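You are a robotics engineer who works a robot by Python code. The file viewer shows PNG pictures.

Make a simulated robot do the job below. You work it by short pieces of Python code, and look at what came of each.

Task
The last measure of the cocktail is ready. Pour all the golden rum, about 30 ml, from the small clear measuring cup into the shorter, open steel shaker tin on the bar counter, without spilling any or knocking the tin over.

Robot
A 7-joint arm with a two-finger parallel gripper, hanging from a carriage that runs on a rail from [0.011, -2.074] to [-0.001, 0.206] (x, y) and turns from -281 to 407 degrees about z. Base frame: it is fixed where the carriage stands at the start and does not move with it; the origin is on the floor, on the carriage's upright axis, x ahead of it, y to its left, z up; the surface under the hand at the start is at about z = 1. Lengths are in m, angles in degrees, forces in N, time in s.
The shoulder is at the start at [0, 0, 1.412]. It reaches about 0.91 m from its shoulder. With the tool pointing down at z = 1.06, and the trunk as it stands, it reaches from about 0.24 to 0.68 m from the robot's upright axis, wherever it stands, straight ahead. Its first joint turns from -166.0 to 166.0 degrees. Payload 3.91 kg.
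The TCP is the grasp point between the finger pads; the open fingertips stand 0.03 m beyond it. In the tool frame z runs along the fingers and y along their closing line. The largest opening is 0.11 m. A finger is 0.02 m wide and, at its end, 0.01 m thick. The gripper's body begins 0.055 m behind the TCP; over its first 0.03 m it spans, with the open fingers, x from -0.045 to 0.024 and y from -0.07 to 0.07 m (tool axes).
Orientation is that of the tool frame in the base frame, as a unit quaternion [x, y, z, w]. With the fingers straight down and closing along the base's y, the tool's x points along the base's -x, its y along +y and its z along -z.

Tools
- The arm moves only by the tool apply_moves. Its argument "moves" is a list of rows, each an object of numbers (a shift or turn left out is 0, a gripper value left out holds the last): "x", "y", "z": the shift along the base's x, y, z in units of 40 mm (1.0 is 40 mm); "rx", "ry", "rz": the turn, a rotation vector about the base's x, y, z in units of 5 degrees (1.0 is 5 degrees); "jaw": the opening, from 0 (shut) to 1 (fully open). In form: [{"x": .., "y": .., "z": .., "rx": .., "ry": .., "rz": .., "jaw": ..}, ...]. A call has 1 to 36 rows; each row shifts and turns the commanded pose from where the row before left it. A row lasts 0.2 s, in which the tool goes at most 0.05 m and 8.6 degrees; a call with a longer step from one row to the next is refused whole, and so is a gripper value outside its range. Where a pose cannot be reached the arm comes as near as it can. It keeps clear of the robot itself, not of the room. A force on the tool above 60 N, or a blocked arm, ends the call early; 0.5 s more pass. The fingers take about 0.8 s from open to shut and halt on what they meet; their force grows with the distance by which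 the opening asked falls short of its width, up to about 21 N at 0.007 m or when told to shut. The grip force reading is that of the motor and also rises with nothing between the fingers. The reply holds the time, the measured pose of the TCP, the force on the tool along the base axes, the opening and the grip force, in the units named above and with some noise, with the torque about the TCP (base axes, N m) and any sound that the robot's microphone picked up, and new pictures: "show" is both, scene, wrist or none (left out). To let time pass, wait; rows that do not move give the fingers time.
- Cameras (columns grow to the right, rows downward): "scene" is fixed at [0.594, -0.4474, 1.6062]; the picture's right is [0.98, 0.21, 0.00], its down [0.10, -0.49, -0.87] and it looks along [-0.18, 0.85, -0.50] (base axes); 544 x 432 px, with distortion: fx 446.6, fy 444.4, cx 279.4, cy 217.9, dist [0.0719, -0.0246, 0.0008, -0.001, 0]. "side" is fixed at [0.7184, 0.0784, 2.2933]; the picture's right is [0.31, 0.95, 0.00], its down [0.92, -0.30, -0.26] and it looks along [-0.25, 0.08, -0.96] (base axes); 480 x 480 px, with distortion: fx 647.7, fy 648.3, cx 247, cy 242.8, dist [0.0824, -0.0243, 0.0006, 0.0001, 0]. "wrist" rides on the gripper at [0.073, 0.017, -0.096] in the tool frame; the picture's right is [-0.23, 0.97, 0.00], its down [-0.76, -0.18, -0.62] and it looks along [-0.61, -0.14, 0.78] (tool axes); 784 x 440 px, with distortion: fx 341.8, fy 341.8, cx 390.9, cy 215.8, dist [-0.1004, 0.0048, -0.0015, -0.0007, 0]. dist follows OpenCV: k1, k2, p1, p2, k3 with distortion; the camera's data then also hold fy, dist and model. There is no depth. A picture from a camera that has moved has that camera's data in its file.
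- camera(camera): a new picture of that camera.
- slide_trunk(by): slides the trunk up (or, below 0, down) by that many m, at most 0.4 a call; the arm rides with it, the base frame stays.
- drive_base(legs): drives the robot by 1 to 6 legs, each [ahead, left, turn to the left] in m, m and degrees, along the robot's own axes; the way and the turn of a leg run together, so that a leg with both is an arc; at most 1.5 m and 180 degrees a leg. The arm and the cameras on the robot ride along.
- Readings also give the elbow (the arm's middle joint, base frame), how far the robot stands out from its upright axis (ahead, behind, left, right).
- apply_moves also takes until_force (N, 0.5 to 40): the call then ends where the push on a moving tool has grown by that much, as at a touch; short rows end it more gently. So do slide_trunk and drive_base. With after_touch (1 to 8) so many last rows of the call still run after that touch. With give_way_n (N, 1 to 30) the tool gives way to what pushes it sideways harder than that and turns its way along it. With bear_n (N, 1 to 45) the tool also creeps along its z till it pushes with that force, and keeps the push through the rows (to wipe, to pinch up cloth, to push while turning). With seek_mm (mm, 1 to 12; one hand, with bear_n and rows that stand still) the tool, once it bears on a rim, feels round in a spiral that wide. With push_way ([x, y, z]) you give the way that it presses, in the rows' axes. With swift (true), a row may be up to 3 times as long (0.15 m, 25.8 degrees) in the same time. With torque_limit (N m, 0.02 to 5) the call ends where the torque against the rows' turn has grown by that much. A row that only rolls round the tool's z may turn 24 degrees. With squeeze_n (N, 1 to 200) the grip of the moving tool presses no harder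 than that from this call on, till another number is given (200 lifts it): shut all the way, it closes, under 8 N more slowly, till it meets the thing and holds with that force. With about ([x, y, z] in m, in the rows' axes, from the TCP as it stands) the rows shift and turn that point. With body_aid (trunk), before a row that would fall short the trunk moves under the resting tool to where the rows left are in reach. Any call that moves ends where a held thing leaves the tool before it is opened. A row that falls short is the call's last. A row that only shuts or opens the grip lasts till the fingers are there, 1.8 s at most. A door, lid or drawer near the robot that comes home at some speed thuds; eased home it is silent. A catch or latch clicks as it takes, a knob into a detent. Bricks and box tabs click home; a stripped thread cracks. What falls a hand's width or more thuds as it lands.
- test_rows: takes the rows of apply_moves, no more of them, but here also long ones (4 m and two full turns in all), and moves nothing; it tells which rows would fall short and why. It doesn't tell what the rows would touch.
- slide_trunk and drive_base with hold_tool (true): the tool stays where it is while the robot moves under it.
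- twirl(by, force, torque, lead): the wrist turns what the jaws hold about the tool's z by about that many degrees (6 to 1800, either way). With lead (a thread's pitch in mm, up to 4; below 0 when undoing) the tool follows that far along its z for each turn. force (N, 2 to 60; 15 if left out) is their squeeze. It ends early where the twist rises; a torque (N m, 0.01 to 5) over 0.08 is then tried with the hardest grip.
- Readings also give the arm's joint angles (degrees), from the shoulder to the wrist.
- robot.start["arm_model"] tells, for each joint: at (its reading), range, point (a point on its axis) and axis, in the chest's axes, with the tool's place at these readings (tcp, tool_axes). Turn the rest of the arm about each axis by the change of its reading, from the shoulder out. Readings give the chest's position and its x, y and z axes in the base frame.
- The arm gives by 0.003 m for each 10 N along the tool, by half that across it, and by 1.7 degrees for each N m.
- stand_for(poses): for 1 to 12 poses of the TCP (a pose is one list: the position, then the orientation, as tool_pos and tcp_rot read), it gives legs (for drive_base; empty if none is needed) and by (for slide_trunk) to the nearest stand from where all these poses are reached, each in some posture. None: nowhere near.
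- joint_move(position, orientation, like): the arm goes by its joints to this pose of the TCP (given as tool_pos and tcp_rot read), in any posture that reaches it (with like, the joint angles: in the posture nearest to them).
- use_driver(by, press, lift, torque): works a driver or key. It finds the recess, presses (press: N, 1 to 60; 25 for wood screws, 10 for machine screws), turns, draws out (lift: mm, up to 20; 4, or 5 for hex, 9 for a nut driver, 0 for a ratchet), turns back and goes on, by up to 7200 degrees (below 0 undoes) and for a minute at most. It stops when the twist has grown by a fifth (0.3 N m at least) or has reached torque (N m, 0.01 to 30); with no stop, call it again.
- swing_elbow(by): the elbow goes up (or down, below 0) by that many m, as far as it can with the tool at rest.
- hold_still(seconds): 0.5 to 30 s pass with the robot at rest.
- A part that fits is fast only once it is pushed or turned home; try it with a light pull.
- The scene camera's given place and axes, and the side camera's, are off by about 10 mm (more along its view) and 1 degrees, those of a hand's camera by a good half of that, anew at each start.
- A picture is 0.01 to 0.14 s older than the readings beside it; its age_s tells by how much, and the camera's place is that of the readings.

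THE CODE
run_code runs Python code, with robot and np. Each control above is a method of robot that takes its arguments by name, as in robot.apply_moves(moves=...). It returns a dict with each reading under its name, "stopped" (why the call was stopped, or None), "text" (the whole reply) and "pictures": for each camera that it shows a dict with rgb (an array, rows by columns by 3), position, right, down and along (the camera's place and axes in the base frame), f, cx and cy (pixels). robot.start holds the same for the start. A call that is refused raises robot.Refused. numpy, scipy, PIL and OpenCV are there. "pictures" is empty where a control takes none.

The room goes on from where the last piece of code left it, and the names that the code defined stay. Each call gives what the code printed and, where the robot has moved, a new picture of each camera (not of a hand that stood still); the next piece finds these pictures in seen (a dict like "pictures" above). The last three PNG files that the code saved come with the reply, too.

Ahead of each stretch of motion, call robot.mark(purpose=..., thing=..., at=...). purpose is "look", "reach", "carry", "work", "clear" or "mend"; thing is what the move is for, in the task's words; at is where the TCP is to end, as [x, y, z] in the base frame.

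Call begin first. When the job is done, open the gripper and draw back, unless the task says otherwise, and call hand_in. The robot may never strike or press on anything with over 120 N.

Request:
begin()

```text
The code runs in /workdir/runs/start0.
time_s: 0.0
tool_pos: [0.4663, 0.0695, 1.42]
tcp_rot: [0.0, 1.0, 0.0, -0.001]
wrist_force: [0.5, -0.7, -0.5]
moment: [0.01, -0.03, 0.0]
opening: 0.1102
finger_force: 0.2
joint angles: [-58.7, 104.9, 70.5, 97.7, 71.9, 106.6, 135.7]
elbow: [0.2073, 0.2748, 1.5158]
trunk travel left (down, up): [-0.414, 0.166]
robot x, y, heading: [-0.0033, 0.0025, -0.1]
stands out: [0.52, 0.097, 0.345, 0.097]
chest position: [0.0007, -0.0, 1.4117]
chest axes: [[1.0, 0.0, 0.0], [0.0, 1.0, 0.0], [0.0, 0.0, 1.0]]
at 0 s; pictures: scene, wrist, side
```

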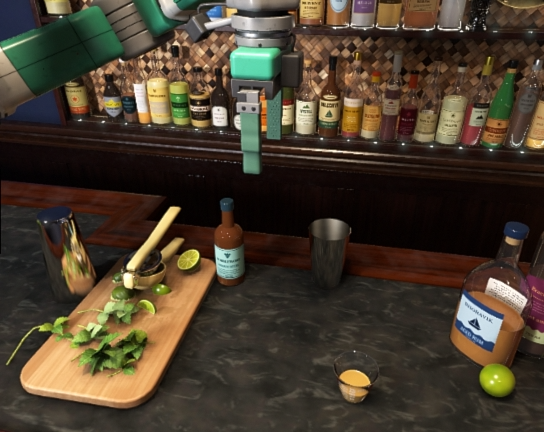

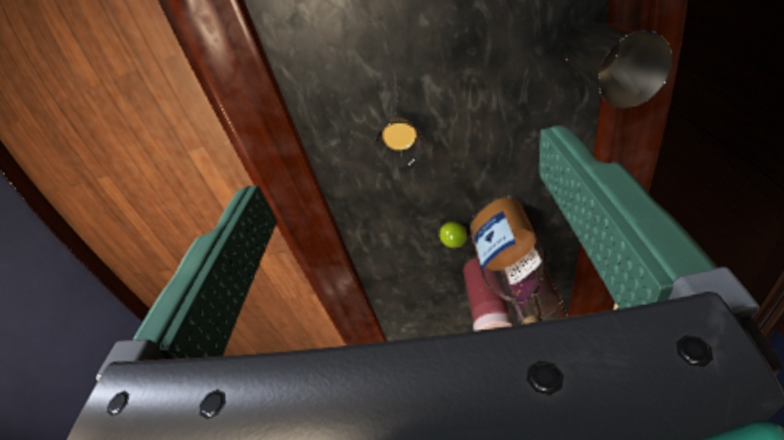

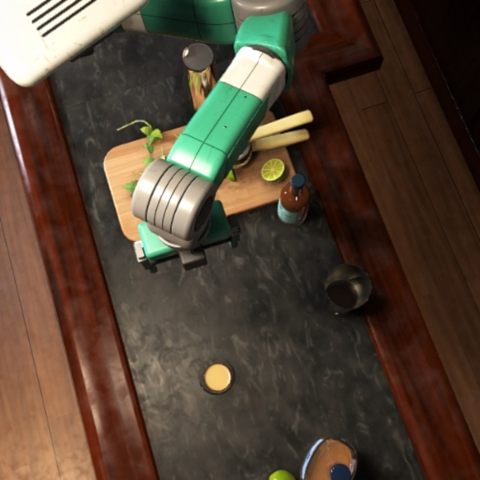

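```python
import cv2, json
from PIL import Image
S=robot.start
print(S.keys())
for k,v in S.items():
    if k not in('pictures','text'): print(k,v)
for c,p in S['pictures'].items():
    print(c,{k:v for k,v in p.items() if k!='rgb'})
def crop(p,box,s,name):
    im=Image.fromarray(p['rgb'] if isinstance(p,dict) else p).crop(box)
    im=im.resize((im.width*s,im.height*s),Image.BICUBIC); im.save(name)
P=S['pictures']
crop(P['scene'],(290,200,410,420),5,'a.png')
crop(P['side'],(180,240,400,420),5,'b.png')
crop(P['wrist'],(350,10,700,200),4,'c.png')
```

```text
dict_keys(['stopped', 'text', 'time_s', 'tool_pos', 'tcp_rot', 'wrist_force', 'moment', 'opening', 'finger_force', 'joint angles', 'elbow', 'trunk travel left (down, up)', 'robot x, y, heading', 'stands out', 'chest position', 'chest axes', 'pictures', 'arm_model'])
stopped None
time_s 0.0
tool_pos [0.4663, 0.0695, 1.42]
tcp_rot [0.0, 1.0, 0.0, -0.001]
wrist_force [0.5, -0.7, -0.5]
moment [0.01, -0.03, 0.0]
opening 0.1102
finger_force 0.2
joint angles [-58.7, 104.9, 70.5, 97.7, 71.9, 106.6, 135.7]
elbow [0.2073, 0.2748, 1.5158]
trunk travel left (down, up) [-0.414, 0.166]
robot x, y, heading [-0.0033, 0.0025, -0.1]
stands out [0.52, 0.097, 0.345, 0.097]
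chest position [0.0007, -0.0, 1.4117]
chest axes [[1.0, 0.0, 0.0], [0.0, 1.0, 0.0], [0.0, 0.0, 1.0]]
arm_model {'at': [-58.73, 104.9, 70.46, 97.73, 71.86, 106.6, 135.75], 'range': [[-164.0, 164.0], [-66.0, 124.0], [-147.0, 147.0], [2.0, 147.0], [-164.0, 164.0], [-115.0, 115.0], [-172.0, 172.0]], 'point': [[0.0, 0.0, 0.1028], [0.0, 0.0, 0.0], [0.0535, 0.0881, 0.0275], [0.2069, 0.2726, 0.1036], [0.3051, 0.2268, 0.1463], [0.4658, 0.0702, 0.2132], [0.4658, 0.0702, 0.1432]], 'axis': [[0.0, 0.0, -1.0], [0.8547, -0.5191, 0.0], [0.5016, 0.826, 0.2572], [0.4117, 0.0335, -0.9107], [0.6865, -0.6687, 0.2857], [0.6978, 0.7163, -0.0001], [-0.0001, -0.0001, -1.0]], 'slides': [False, False, False, False, False, False, False], 'tcp': [0.4658, 0.0702, 0.0082], 'tool_axes': [[-1.0, 0.0, 0.0001], [0.0, 1.0, -0.0001], [-0.0001, -0.0001, -1.0]]}
scene {'position': array([ 0.594 , -0.4474,  1.6062]), 'right': array([0.9787, 0.2054, 0.    ]), 'down': array([ 0.1024, -0.488 , -0.8668]), 'along': array([-0.1781,  0.8483, -0.4986]), 'f': 446.6, 'cx': 279.4, 'cy': 217.9, 'fy': 444.4, 'dist': array([ 0.0719, -0.0246,  0.0008, -0.001 ,  0.    ]), 'model': 'radial', 'age_s': 0.048}
wrist {'position': array([0.3931, 0.088 , 1.5141]), 'right': array([ 2.244e-01,  9.746e-01, -9.000e-04]), 'down': array([ 0.7624, -0.1749,  0.6231]), 'along': array([ 0.607 , -0.1405, -0.7821]), 'f': 341.8, 'cx': 390.9, 'cy': 215.8, 'fy': 341.8, 'dist': array([-0.1004,  0.0048, -0.0015, -0.0007,  0.    ]), 'model': 'radial', 'age_s': 0.051}
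side {'position': array([0.7184, 0.0784, 2.2933]), 'right': array([0.3135, 0.9496, 0.    ]), 'down': array([ 0.9163, -0.3025, -0.2626]), 'along': array([-0.2494,  0.0823, -0.9649]), 'f': 647.7, 'cx': 247.0, 'cy': 242.8, 'fy': 648.3, 'dist': array([ 0.0824, -0.0243,  0.0006,  0.0001,  0.    ]), 'model': 'radial', 'age_s': 0.094}
at 0 s; pictures: a.png, b.png, c.png
```

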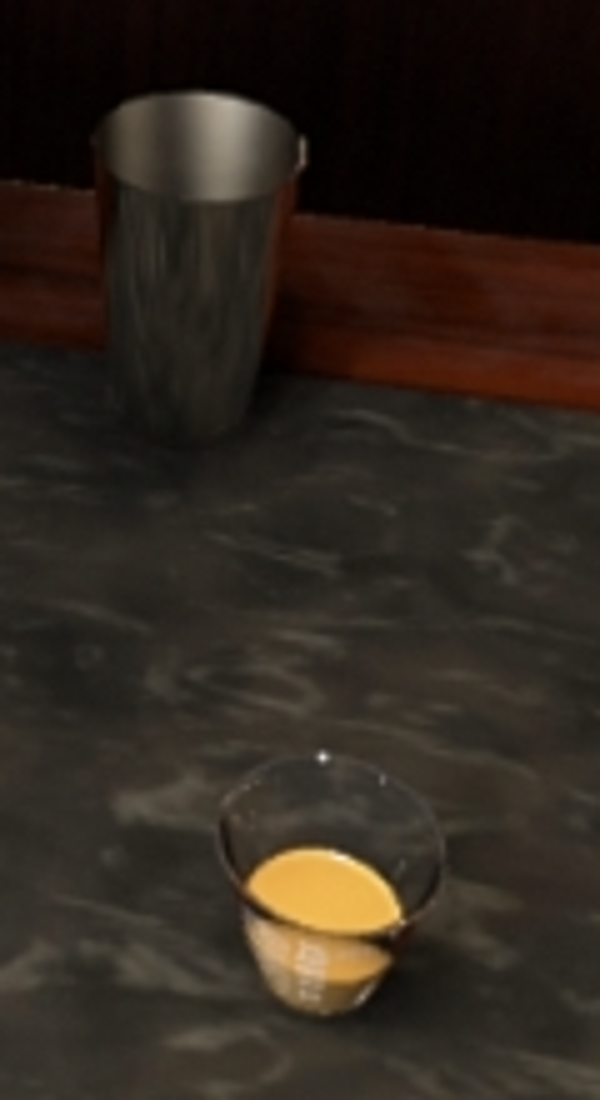

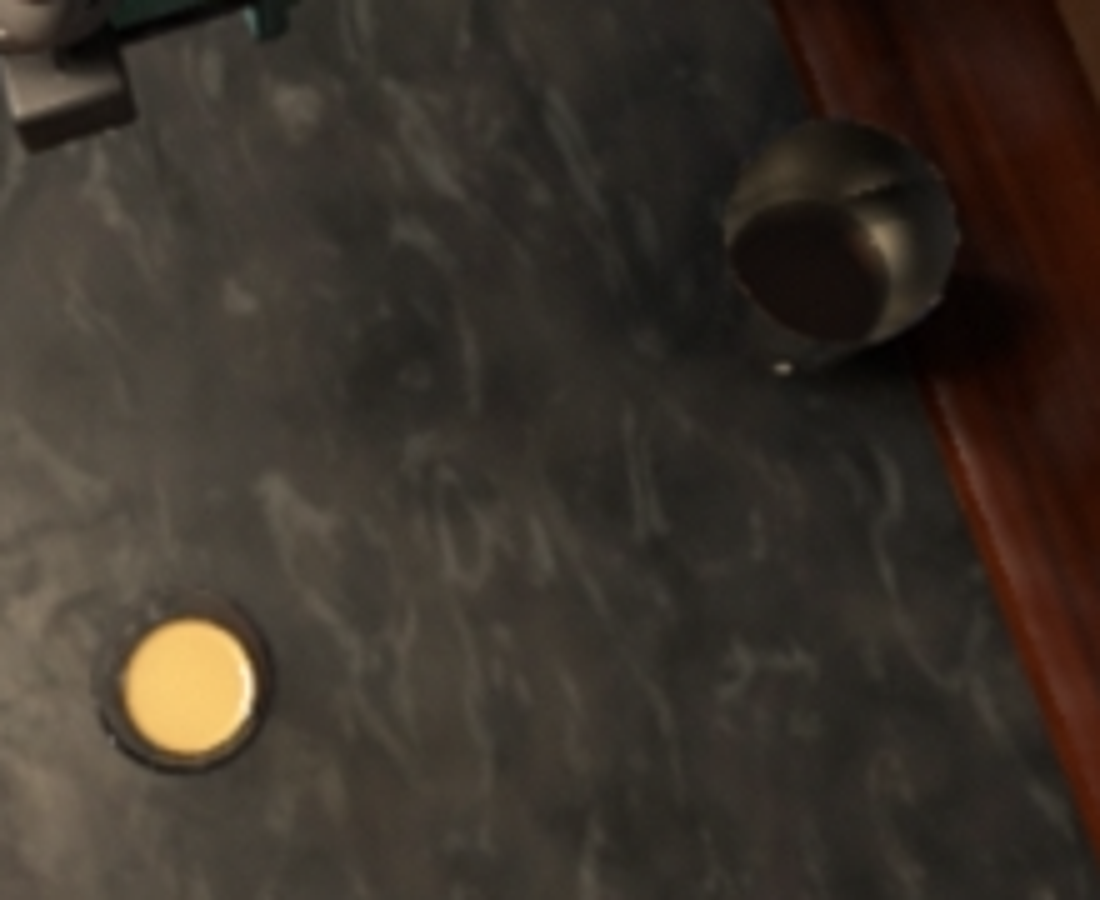

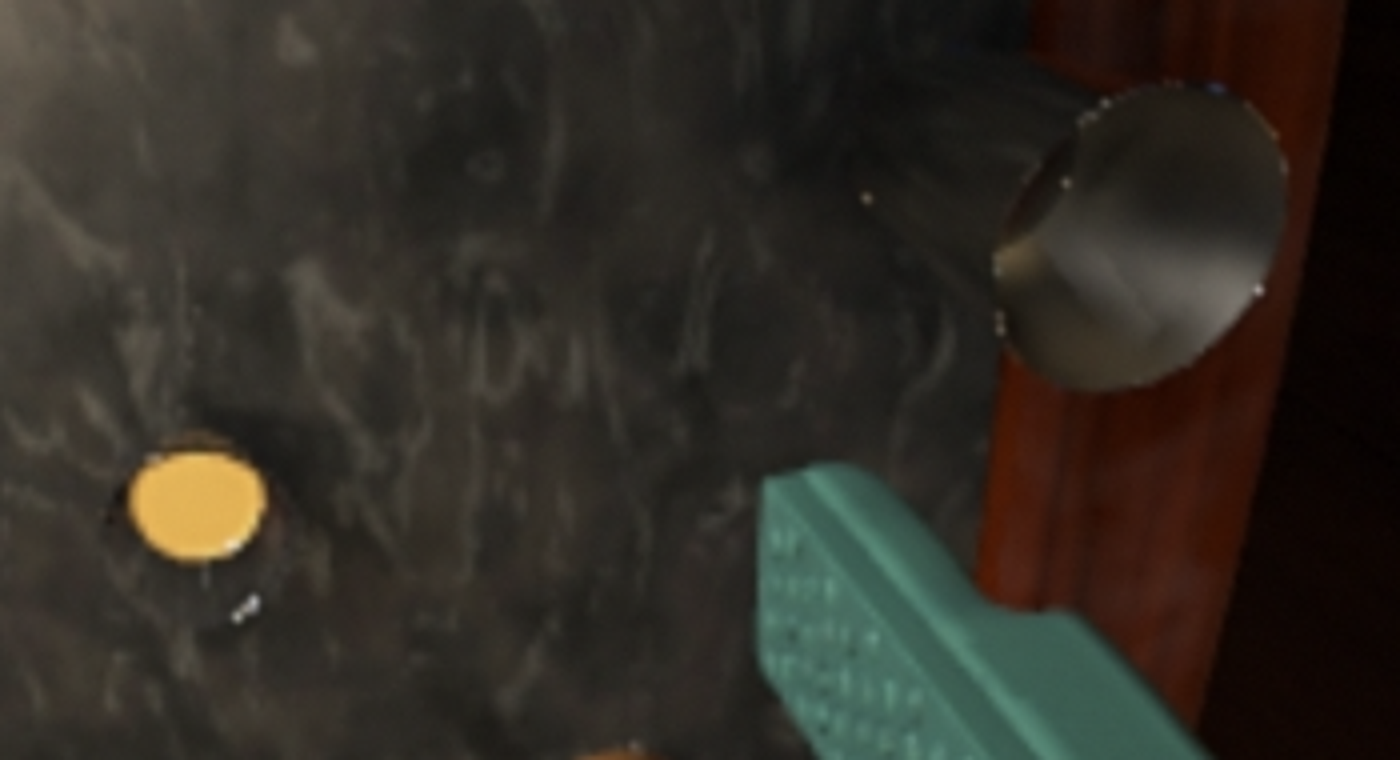

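```python
from scipy.spatial.transform import Rotation as R
from scipy.optimize import least_squares
def K(p): return np.array([[p['f'],0,p['cx']],[0,p.get('fy',p['f']),p['cy']],[0,0,1.]])
def ax(p): return np.array([p['right'],p['down'],p['along']])
def ray(p,uv):
    n=cv2.undistortPointsIter(np.array([[uv]],float),K(p),np.array(p['dist']),None,None,(3,50,1e-9))[0,0]
    d=ax(p).T@np.array([n[0],n[1],1]); return np.array(p['position']),d/np.linalg.norm(d)
def proj(p,X):
    X=np.atleast_2d(X); c=(X-p['position'])@ax(p).T
    return cv2.projectPoints(c,np.zeros(3),np.zeros(3),K(p),np.array(p['dist']))[0][:,0]
def tri(obs):
    A=np.zeros((3,3));b=np.zeros(3);rs=[ray(p,uv) for p,uv in obs]
    for o,d in rs:
        M=np.eye(3)-np.outer(d,d);A+=M;b+=M@o
    X=np.linalg.solve(A,b)
    return X,[round(float(np.linalg.norm(np.cross(X-o,d))),4) for o,d in rs]
def onz(p,uv,z):
    o,d=ray(p,uv); return o+d*(z-o[2])/d[2]
np.set_printoptions(precision=4,suppress=True)
sc,sd,wr=P['scene'],P['side'],P['wrist']
def A(u,v): return (290+u/5-.5,200+v/5-.5)
def B(u,v): return (180+u/5-.5,240+v/5-.5)
def C(u,v): return (350+u/4-.5,10+v/4-.5)
for name,o in dict(liq=[(sc,A(324,893)),(sd,B(188,686)),(wr,C(198,505))],tin=[(sc,A(199,146)),(sd,B(840,233)),(wr,C(1142,236))]).items():
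    print(name,tri(o)); 
    for i in range(3): print('  ',tri([o[j] for j in range(3) if j!=i]))
# averaged pictures
AV={}
for c in('scene','side','wrist'):
    ims=[]
    for i in range(5):
        r=robot.camera(camera=c); ims.append(r['pictures'][c]['rgb'].astype(float))
    AV[c]=dict(r['pictures'][c]); AV[c]['rgb']=np.mean(ims,0).round().astype(np.uint8)
print(r['text'])
def gam(im,g=0.6): return (255*(im/255.)**g).astype(np.uint8)
crop(gam(AV['scene']['rgb']),(0,0,544,432),3,'a.png')
crop(gam(AV['side']['rgb']),(0,0,480,480),3,'b.png')
crop(gam(AV['wrist']['rgb']),(0,0,784,440),2,'c.png')
```

```text
liq (array([0.6167, 0.0498, 1.0369]), [0.0081, 0.0089, 0.0013])
   (array([0.6241, 0.0481, 1.0187]), [0.0007, 0.0007])
   (array([0.6106, 0.0485, 1.0426]), [0.0023, 0.0023])
   (array([0.6171, 0.0502, 1.0372]), [0.0085, 0.0085])
tin (array([0.5432, 0.3281, 1.1372]), [0.009, 0.011, 0.0042])
   (array([0.5486, 0.3313, 1.1303]), [0.0066, 0.0066])
   (array([0.5373, 0.3275, 1.1407]), [0.004, 0.004])
   (array([0.5441, 0.3248, 1.1378]), [0.0098, 0.0098])
taken
at 0 s; pictures: a.png, b.png, c.png
```

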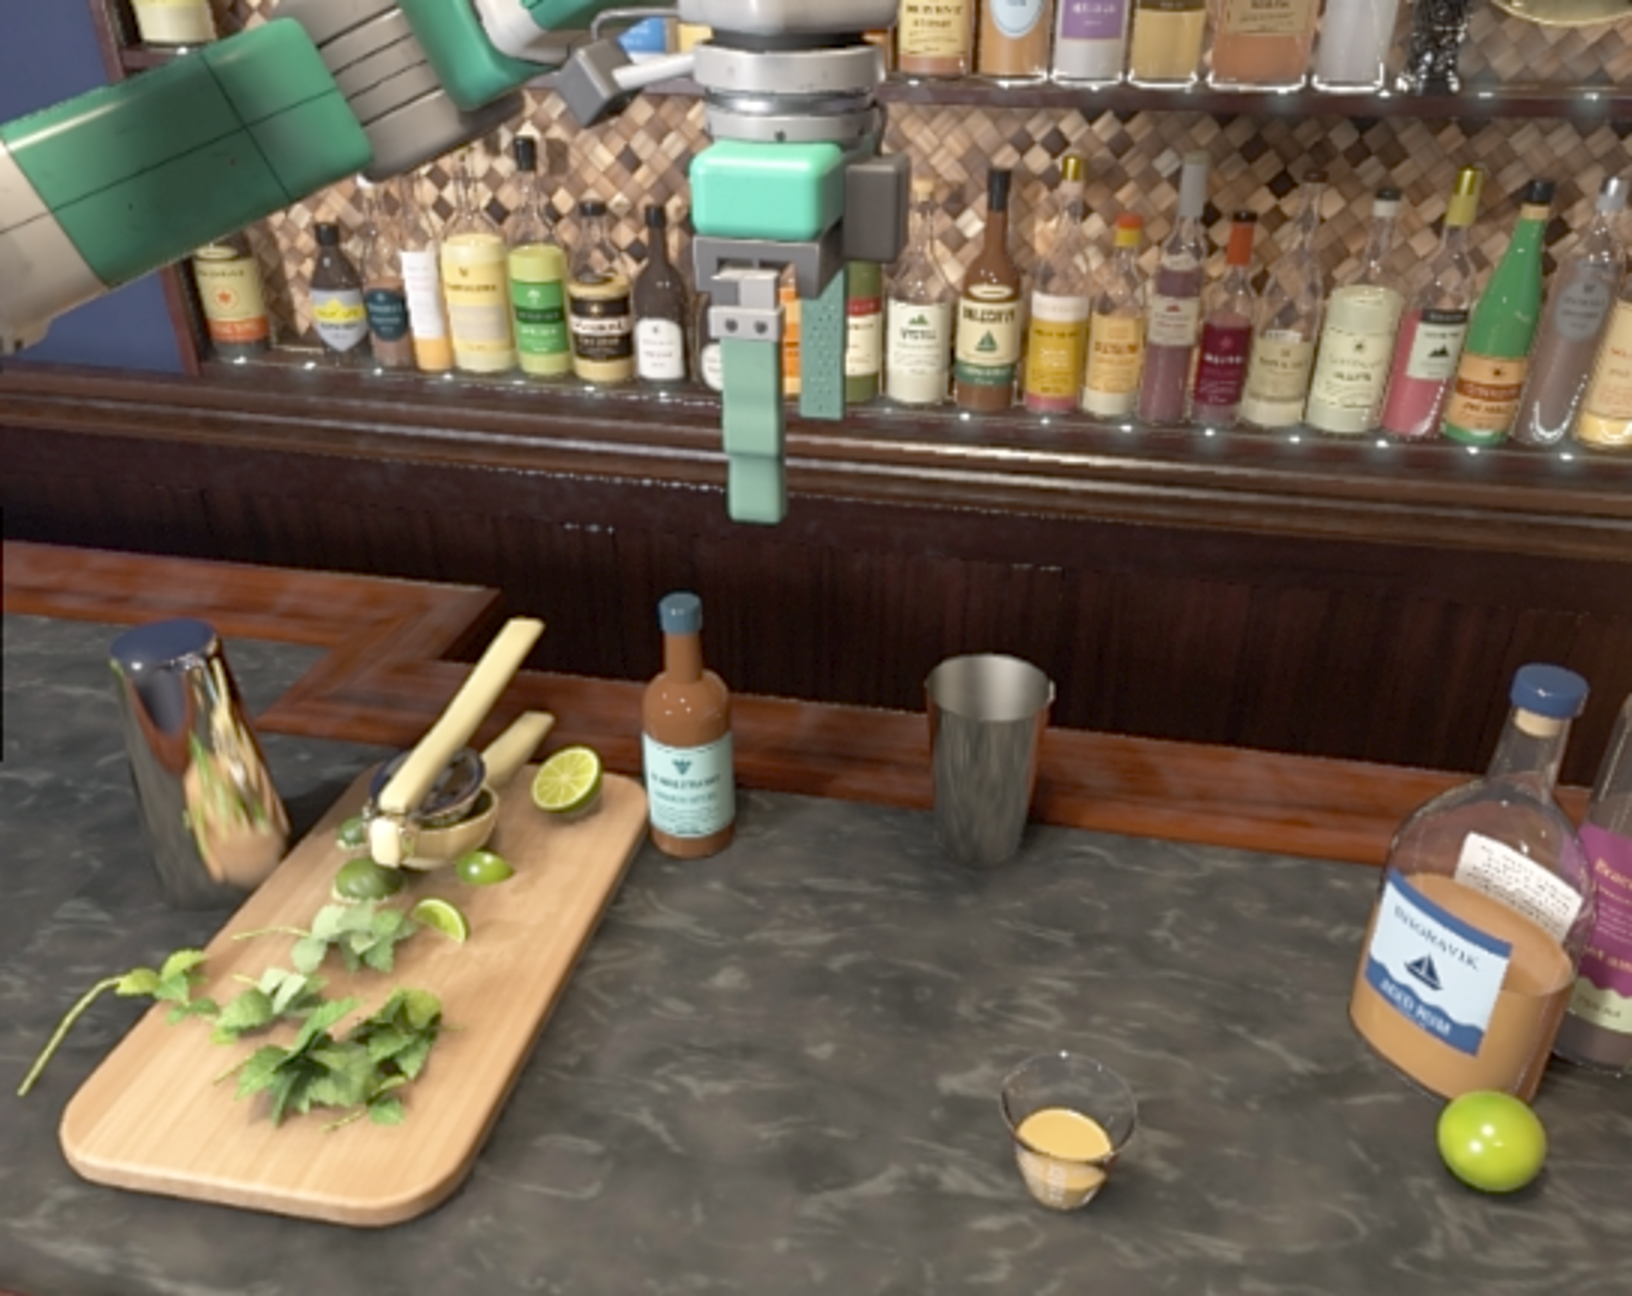

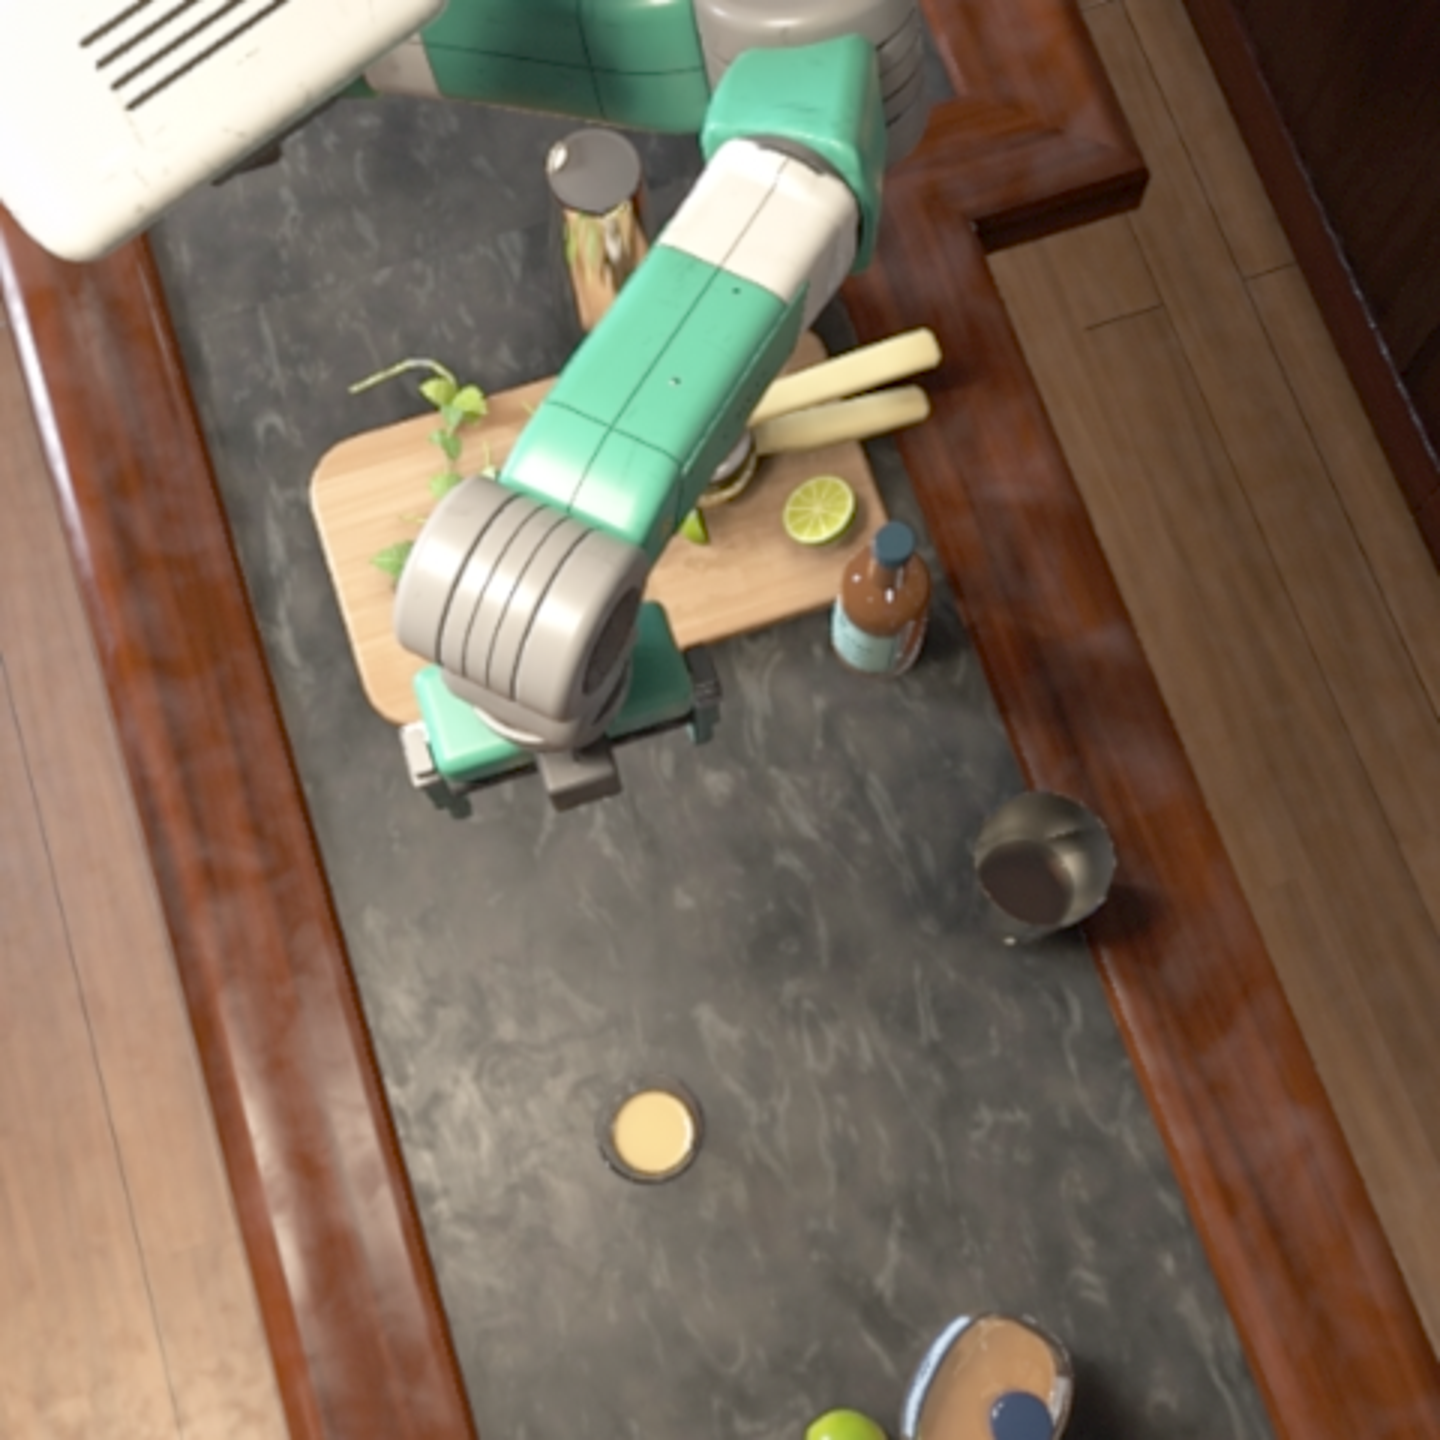

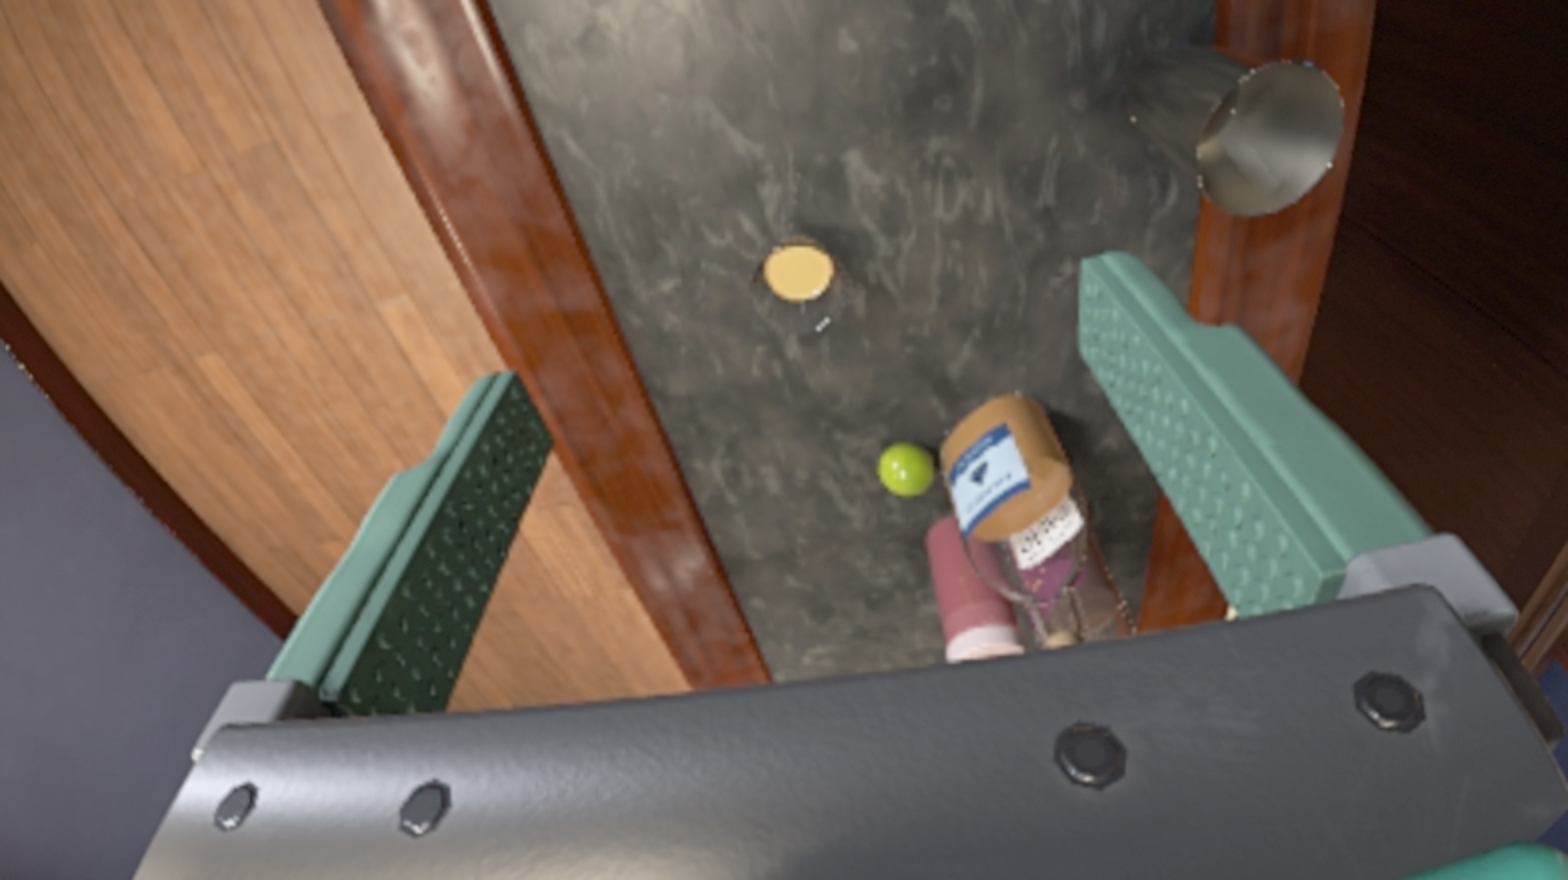

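```python
def ortho(p,z=1.0,x0=0.3,x1=1.0,y0=-0.15,y1=0.42,res=0.001):
    xs=np.arange(x0,x1,res); ys=np.arange(y1,y0,-res)
    X,Y=np.meshgrid(xs,ys); pts=np.c_[X.ravel(),Y.ravel(),np.full(X.size,z)]
    c=(pts-p['position'])@ax(p).T
    x=c[:,0]/c[:,2];y=c[:,1]/c[:,2];r2=x*x+y*y;k1,k2,p1,p2,_=p['dist']
    f=1+k1*r2+k2*r2*r2
    u=p['f']*(x*f+2*p1*x*y+p2*(r2+2*x*x))+p['cx'];v=p['fy']*(y*f+p1*(r2+2*y*y)+2*p2*x*y)+p['cy']
    bad=(c[:,2]<0)|(r2>3); u[bad]=-10
    return cv2.remap(p['rgb'],u.reshape(X.shape).astype(np.float32),v.reshape(X.shape).astype(np.float32),cv2.INTER_CUBIC)
O={c:ortho(AV[c]) for c in AV}
Image.fromarray(gam(np.vstack([np.hstack([O['scene'],O['side']]),np.hstack([O['wrist'],0*O['wrist']])]))).save('a.png')
crop(gam(AV['scene']['rgb']),(220,80,310,185),10,'b.png')
crop(gam(AV['scene']['rgb']),(325,340,390,412),14,'c.png')
T0=np.array(S['tool_pos']);R0=R.from_quat(S['tcp_rot'])
for c in AV:
    print(c)
    for sy in(-1,1):
        print(sy,proj(AV[c],T0+R0.apply([[sx*0.01,sy*yy,0.03] for yy in(0.055,0.065) for sx in(-1,1)])).round(1).tolist())
```

```text
scene
-1 [[261.9, 175.2], [245.3, 173.7], [259.8, 178.7], [243.0, 177.1]]
1 [[281.0, 142.7], [266.8, 141.6], [282.5, 140.2], [268.4, 139.2]]
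side
-1 [[151.4, 267.1], [147.5, 254.2], [144.6, 269.2], [140.8, 256.3]]
1 [[224.8, 243.8], [220.6, 231.1], [231.3, 241.7], [227.1, 229.0]]
wrist
-1 [[277.6, 213.4], [258.4, 178.0], [258.5, 217.1], [238.2, 182.5]]
1 [[519.1, 167.7], [518.8, 124.4], [542.6, 163.4], [544.3, 119.6]]
at 0 s; pictures: a.png, b.png, c.png
```

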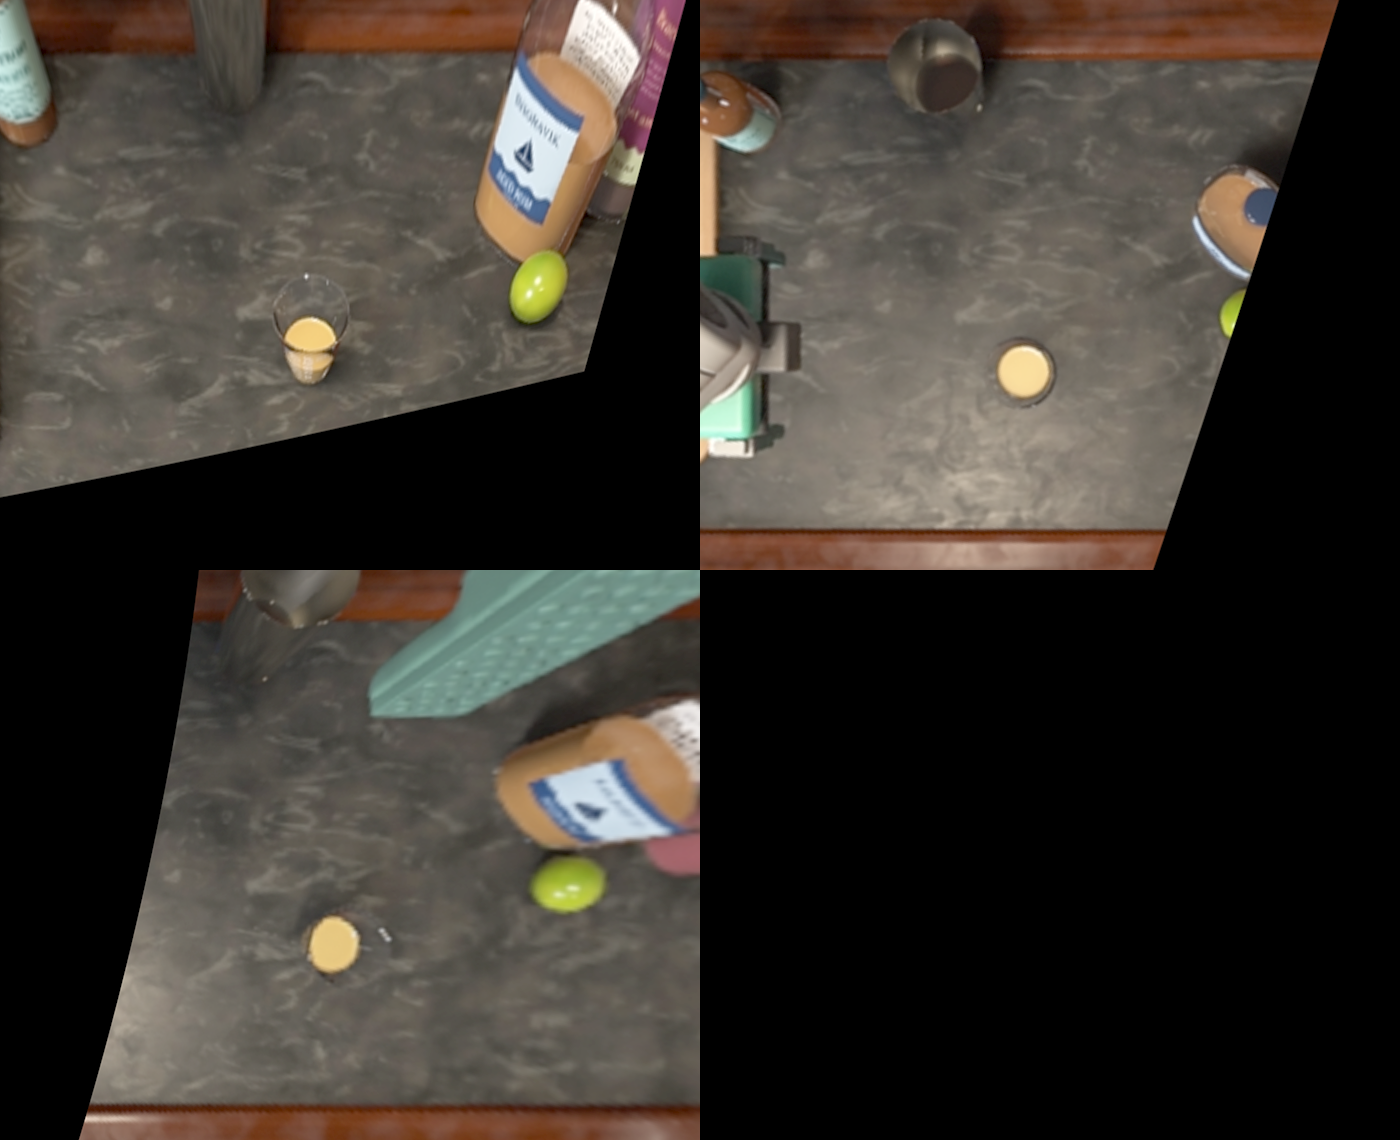

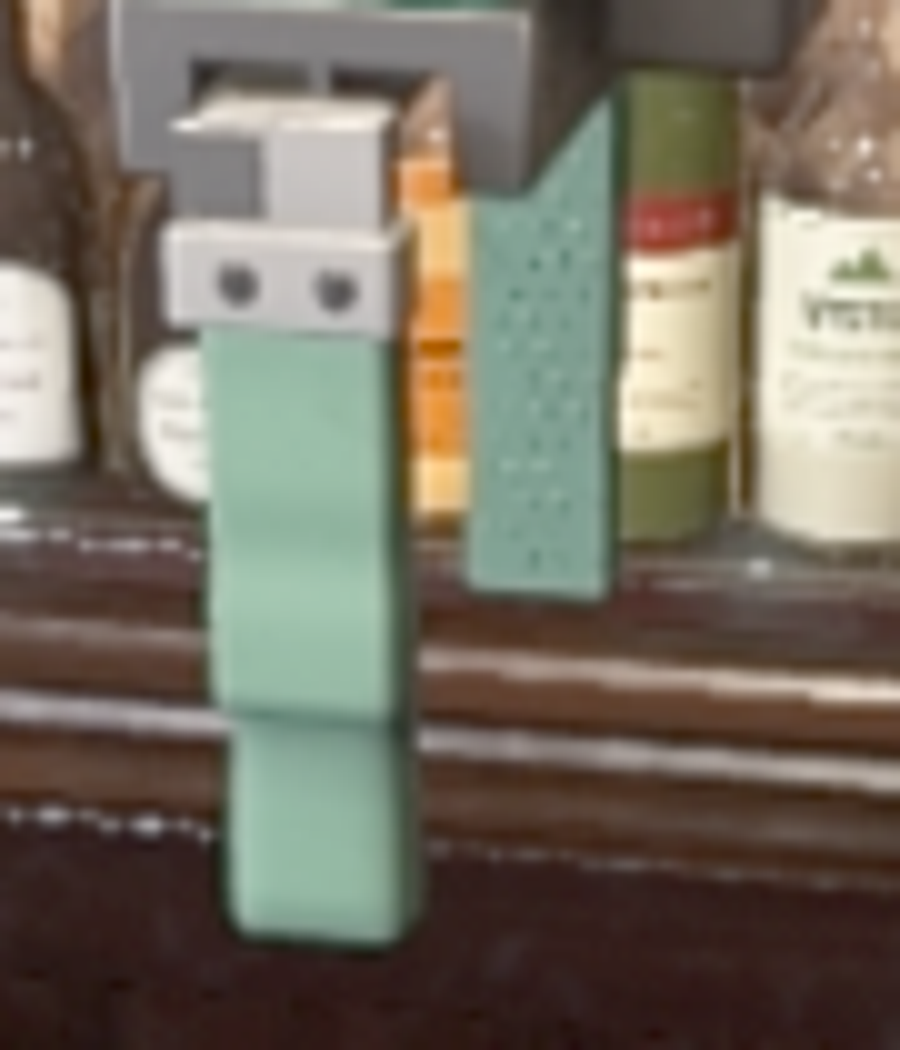

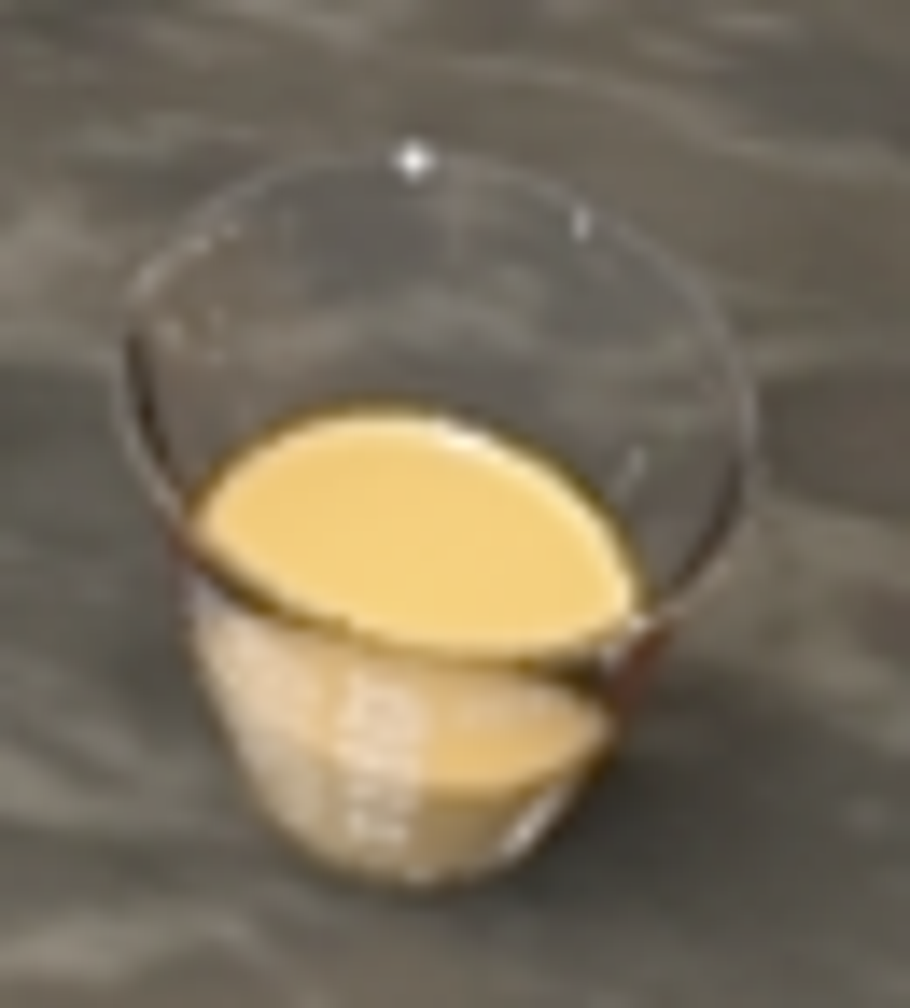

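```python
def hp(im):
    g=cv2.cvtColor(im,cv2.COLOR_RGB2GRAY).astype(np.float32); g=np.log(g+5)
    return cv2.GaussianBlur(g,(0,0),1.2)-cv2.GaussianBlur(g,(0,0),8)
def match(pa,pb,z=1.0,h=22,s=25,thr=0.72,step=22):
    oa,ob=ortho(pa,z),ortho(pb,z);a,b=hp(oa),hp(ob);out=[]
    def ok(q):
        q=q.astype(float); return q.sum(2).min()>20 and (q[...,0]-q[...,2]).max()<38 and (q[...,1]-q[...,0]).max()<14
    for j in range(h+s+20,a.shape[0]-h-s,step):
        for i in range(h+s,a.shape[1]-h-s,step):
            if not ok(oa[j-h:j+h+1,i-h:i+h+1]): continue
            m=cv2.matchTemplate(b[j-h-s:j+h+s+1,i-h-s:i+h+s+1],a[j-h:j+h+1,i-h:i+h+1],cv2.TM_CCOEFF_NORMED)
            _,v,_,(x,y)=cv2.minMaxLoc(m)
            if v<thr or not(0<x<2*s and 0<y<2*s): continue
            if not ok(ob[j+y-s-h:j+y-s+h+1,i+x-s-h:i+x-s+h+1]): continue
            dx=x-s+0.5*(m[y,x-1]-m[y,x+1])/(m[y,x-1]-2*v+m[y,x+1]);dy=y-s+0.5*(m[y-1,x]-m[y+1,x])/(m[y-1,x]-2*v+m[y+1,x])
            Xa=[0.3+i*.001,0.42-j*.001,z];Xb=[0.3+(i+dx)*.001,0.42-(j+dy)*.001,z]
            out.append((proj(pa,np.array(Xa))[0],proj(pb,np.array(Xb))[0]))
    return np.array(out)
M={k:match(AV[k[0]],AV[k[1]]) for k in[('scene','side'),('scene','wrist'),('side','wrist')]}
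print({k:len(v) for k,v in M.items()})
crop(gam(AV['wrist']['rgb']),(220,170,300,240),10,'a.png')
crop(gam(AV['wrist']['rgb']),(520,115,600,195),10,'b.png')
crop(gam(AV['side']['rgb']),(125,205,250,285),10,'c.png')
```

```text
{('scene', 'side'): 215, ('scene', 'wrist'): 129, ('side', 'wrist'): 140}
at 0 s; pictures: a.png, b.png, c.png
```

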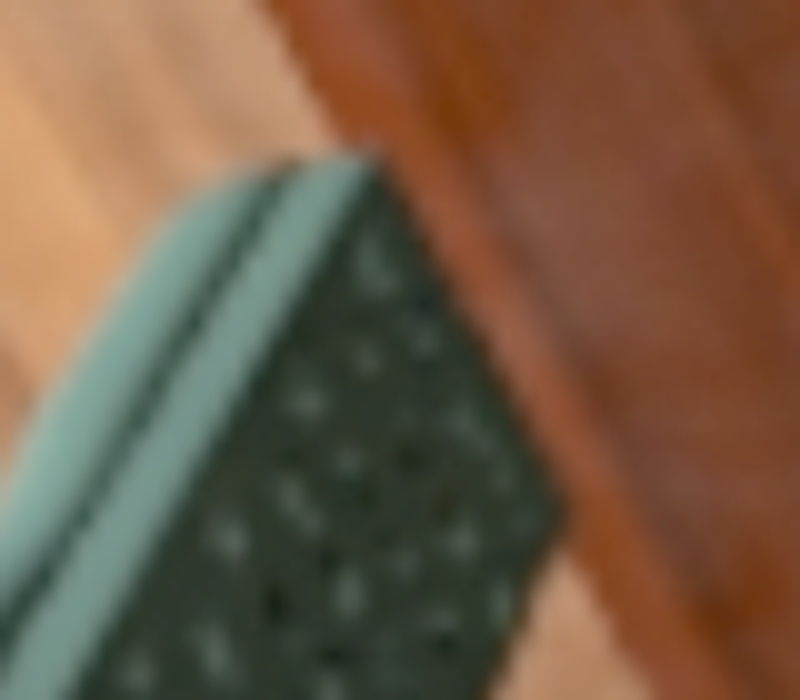

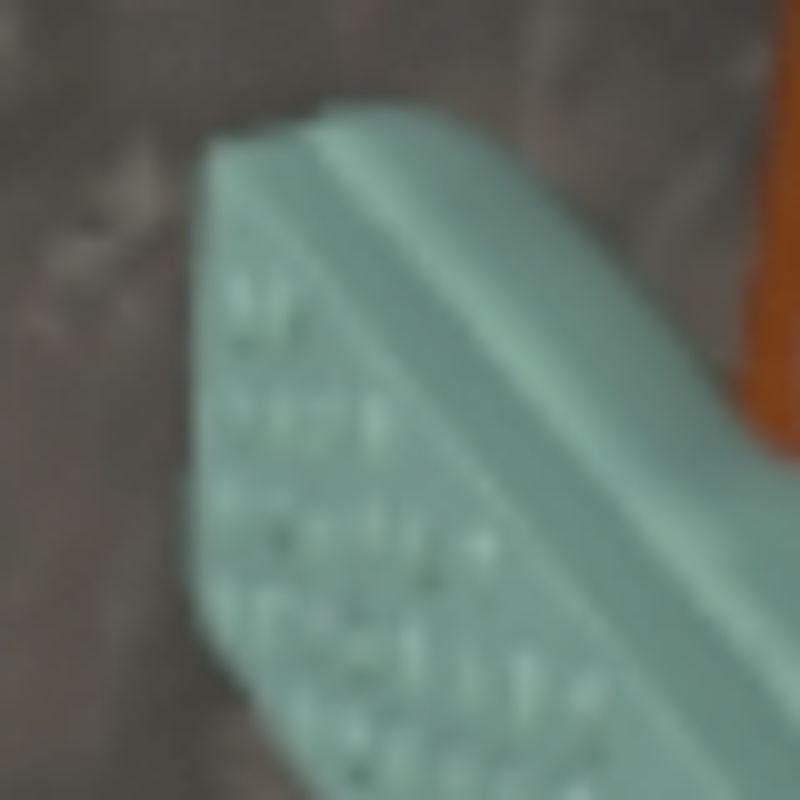

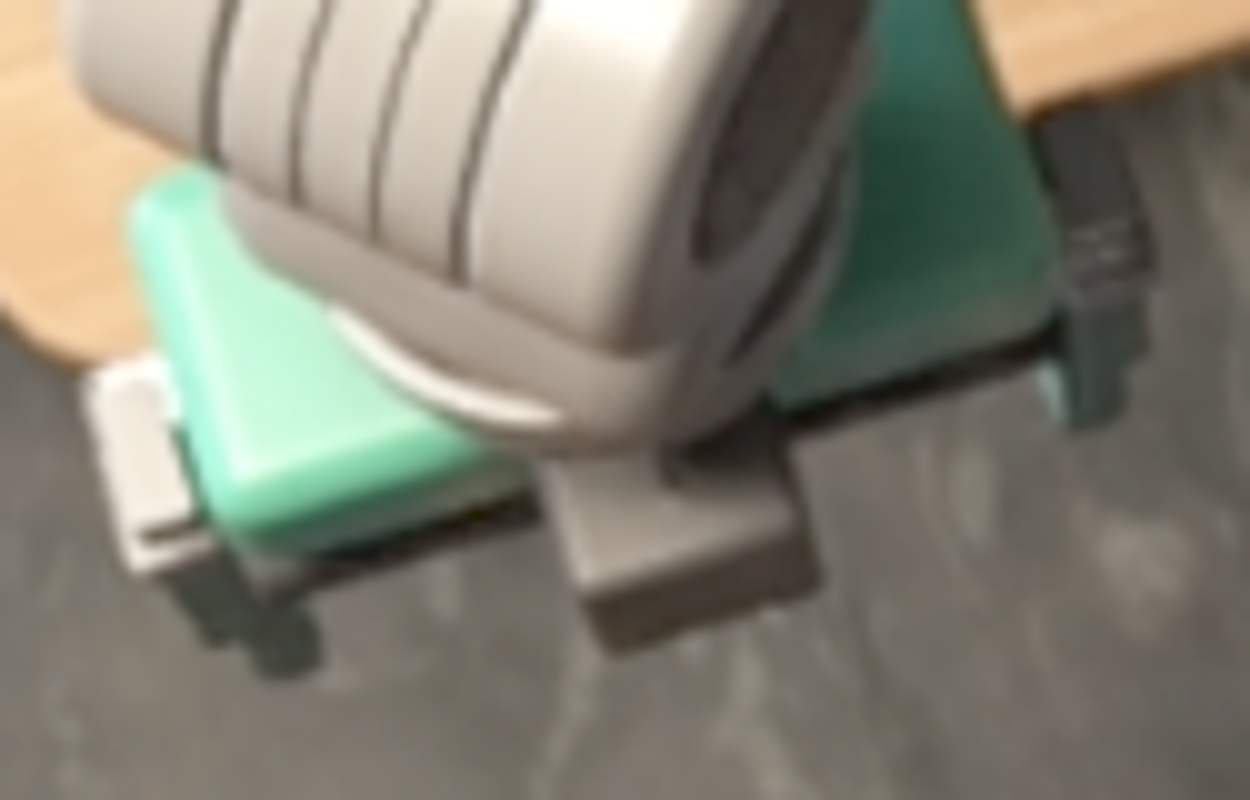

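```python
def corr(p,d):
    q=dict(p);a=ax(p);q['position']=np.array(p['position'])+a.T@d[:3]
    a2=R.from_rotvec(d[3:6]).as_matrix().T@a
    q['right'],q['down'],q['along']=a2;return q
def onzs(p,uv,z):
    n=cv2.undistortPointsIter(np.array(uv,float).reshape(-1,1,2),K(p),np.array(p['dist']),None,None,(3,50,1e-9))[:,0]
    d=np.c_[n,np.ones(len(n))]@ax(p);o=p['position'];return o+d*((z-o[2])/d[:,2])[:,None]
def cp(x0,y0,s): return lambda u,v:(x0+u/s-.5,y0+v/s-.5)
a_=cp(220,170,10);b_=cp(520,115,10);c_=cp(125,205,10);d_=cp(220,80,10)
# (cam, sx, y, uv)
FT=[('wrist',1,-.055,a_(380,153)),('wrist',-1,-.055,a_(572,512)),('wrist',1,.055,b_(207,142)),('wrist',-1,.055,b_(193,615)),
    ('side',-1,-.055,c_(325,668)),('side',-1,.055,c_(1065,437)),('scene',0,-.064,d_(315,947)),('scene',0,.055,d_(540,597))]
PT=[{'scene':A(199,146),'side':B(840,233),'wrist':C(1140,238)},
    {'scene':(680/3-.5,601/3-.5),'side':(895/3-.5,541/3-.5)},
    {'scene':(164/3-.5,643/3-.5),'side':(594/3-.5,170/3-.5)},
    {'scene':(1492/3-.5,1141/3-.5),'wrist':(906/2-.5,469/2-.5)},
    {'scene':(1550/3-.5,681/3-.5),'side':(1021/3-.5,1421/3-.5)}]
T0m=np.array([0.4663,0.070,1.42])
def cams(x): return {'scene':corr(AV['scene'],x[:6]),'side':corr(AV['side'],x[6:12]),'wrist':corr(AV['wrist'],x[12:18])}
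def res(x,v=False):
    cs=cams(x);z=x[18];L=x[19];w=x[20];r=[]
    for (a,b),m in M.items():
        e=(onzs(cs[a],m[:,0],z)-onzs(cs[b],m[:,1],z))[:,:2];r+=list(e.ravel()/0.0012)
        if v:print(a,b,np.median(abs(e),0))
    for c,sx,y,uv in FT:
        e=proj(cs[c],T0m+R0.apply([sx*w,y,L]))[0]-uv;r+=list(e/(1.5 if c=='wrist' else 0.7))
        if v:print(c,e)
    for o in PT:
        X,_=tri([(cs[c],uv) for c,uv in o.items()])
        if v:print(X,_)
        for c,uv in o.items(): r+=list((proj(cs[c],X)[0]-uv)/1.0)
    sg=np.array([.006,.006,.010,.01,.01,.01])
    r+=list(x[:6]/sg)+list(x[6:12]/sg)+list(x[12:18]/(sg*.6))+[(z-1)/.02,(L-.03)/.003,(w-.01)/.001]
    return np.array(r)
x0=np.r_[np.zeros(18),1,.03,.01]
s=least_squares(res,x0,loss='soft_l1',f_scale=2,x_scale=0.01);X1=s.x
print(X1[:18].reshape(3,6),X1[18:]);res(X1,True)
print(np.sqrt(np.diag(np.linalg.inv(s.jac.T@s.jac))))
CS=cams(X1)
print(tri([(CS['side'],B(188,686)),(CS['wrist'],C(198,505))]))
print(AV['wrist']['position'])
```

```text
[[-0.0039 -0.0004  0.0049 -0.0014  0.0091 -0.0017]
 [-0.0005  0.002   0.008   0.0108 -0.0094 -0.0048]
 [-0.0024 -0.002   0.0083  0.0017 -0.0045 -0.009 ]] [1.0136 0.0269 0.0098]
scene side [0.0001 0.0001]
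scene wrist [0.0002 0.0001]
side wrist [0.0002 0.0002]
wrist [-0.1283 -0.4552]
wrist [0.7401 0.4137]
wrist [-0.0535  0.8302]
wrist [-0.3961 -0.9716]
side [-0.0688  0.3771]
side [0.2029 0.2587]
scene [-0.1874  0.0148]
scene [-0.6336 -0.273 ]
[0.5384 0.316  1.1436] [0.0008, 0.001, 0.0013]
[0.3394 0.2862 1.2024] [0.0005, 0.0005]
[0.0399 0.1888 1.1899] [0.0002, 0.0002]
[0.8257 0.0994 1.0356] [0.0002, 0.0002]
[0.817  0.1812 1.2645] [0.0001, 0.0001]
[0.002  0.0025 0.0032 0.001  0.0032 0.0019 0.0027 0.0027 0.0053 0.0023
 0.0026 0.0035 0.0005 0.0017 0.0021 0.0015 0.0028 0.0029 0.0037 0.0026
 0.0003]
(array([0.6106, 0.0437, 1.0424]), [0.0002, 0.0002])
[0.3931 0.088  1.5141]
at 0 s; pictures: none, as the robot has not moved
```

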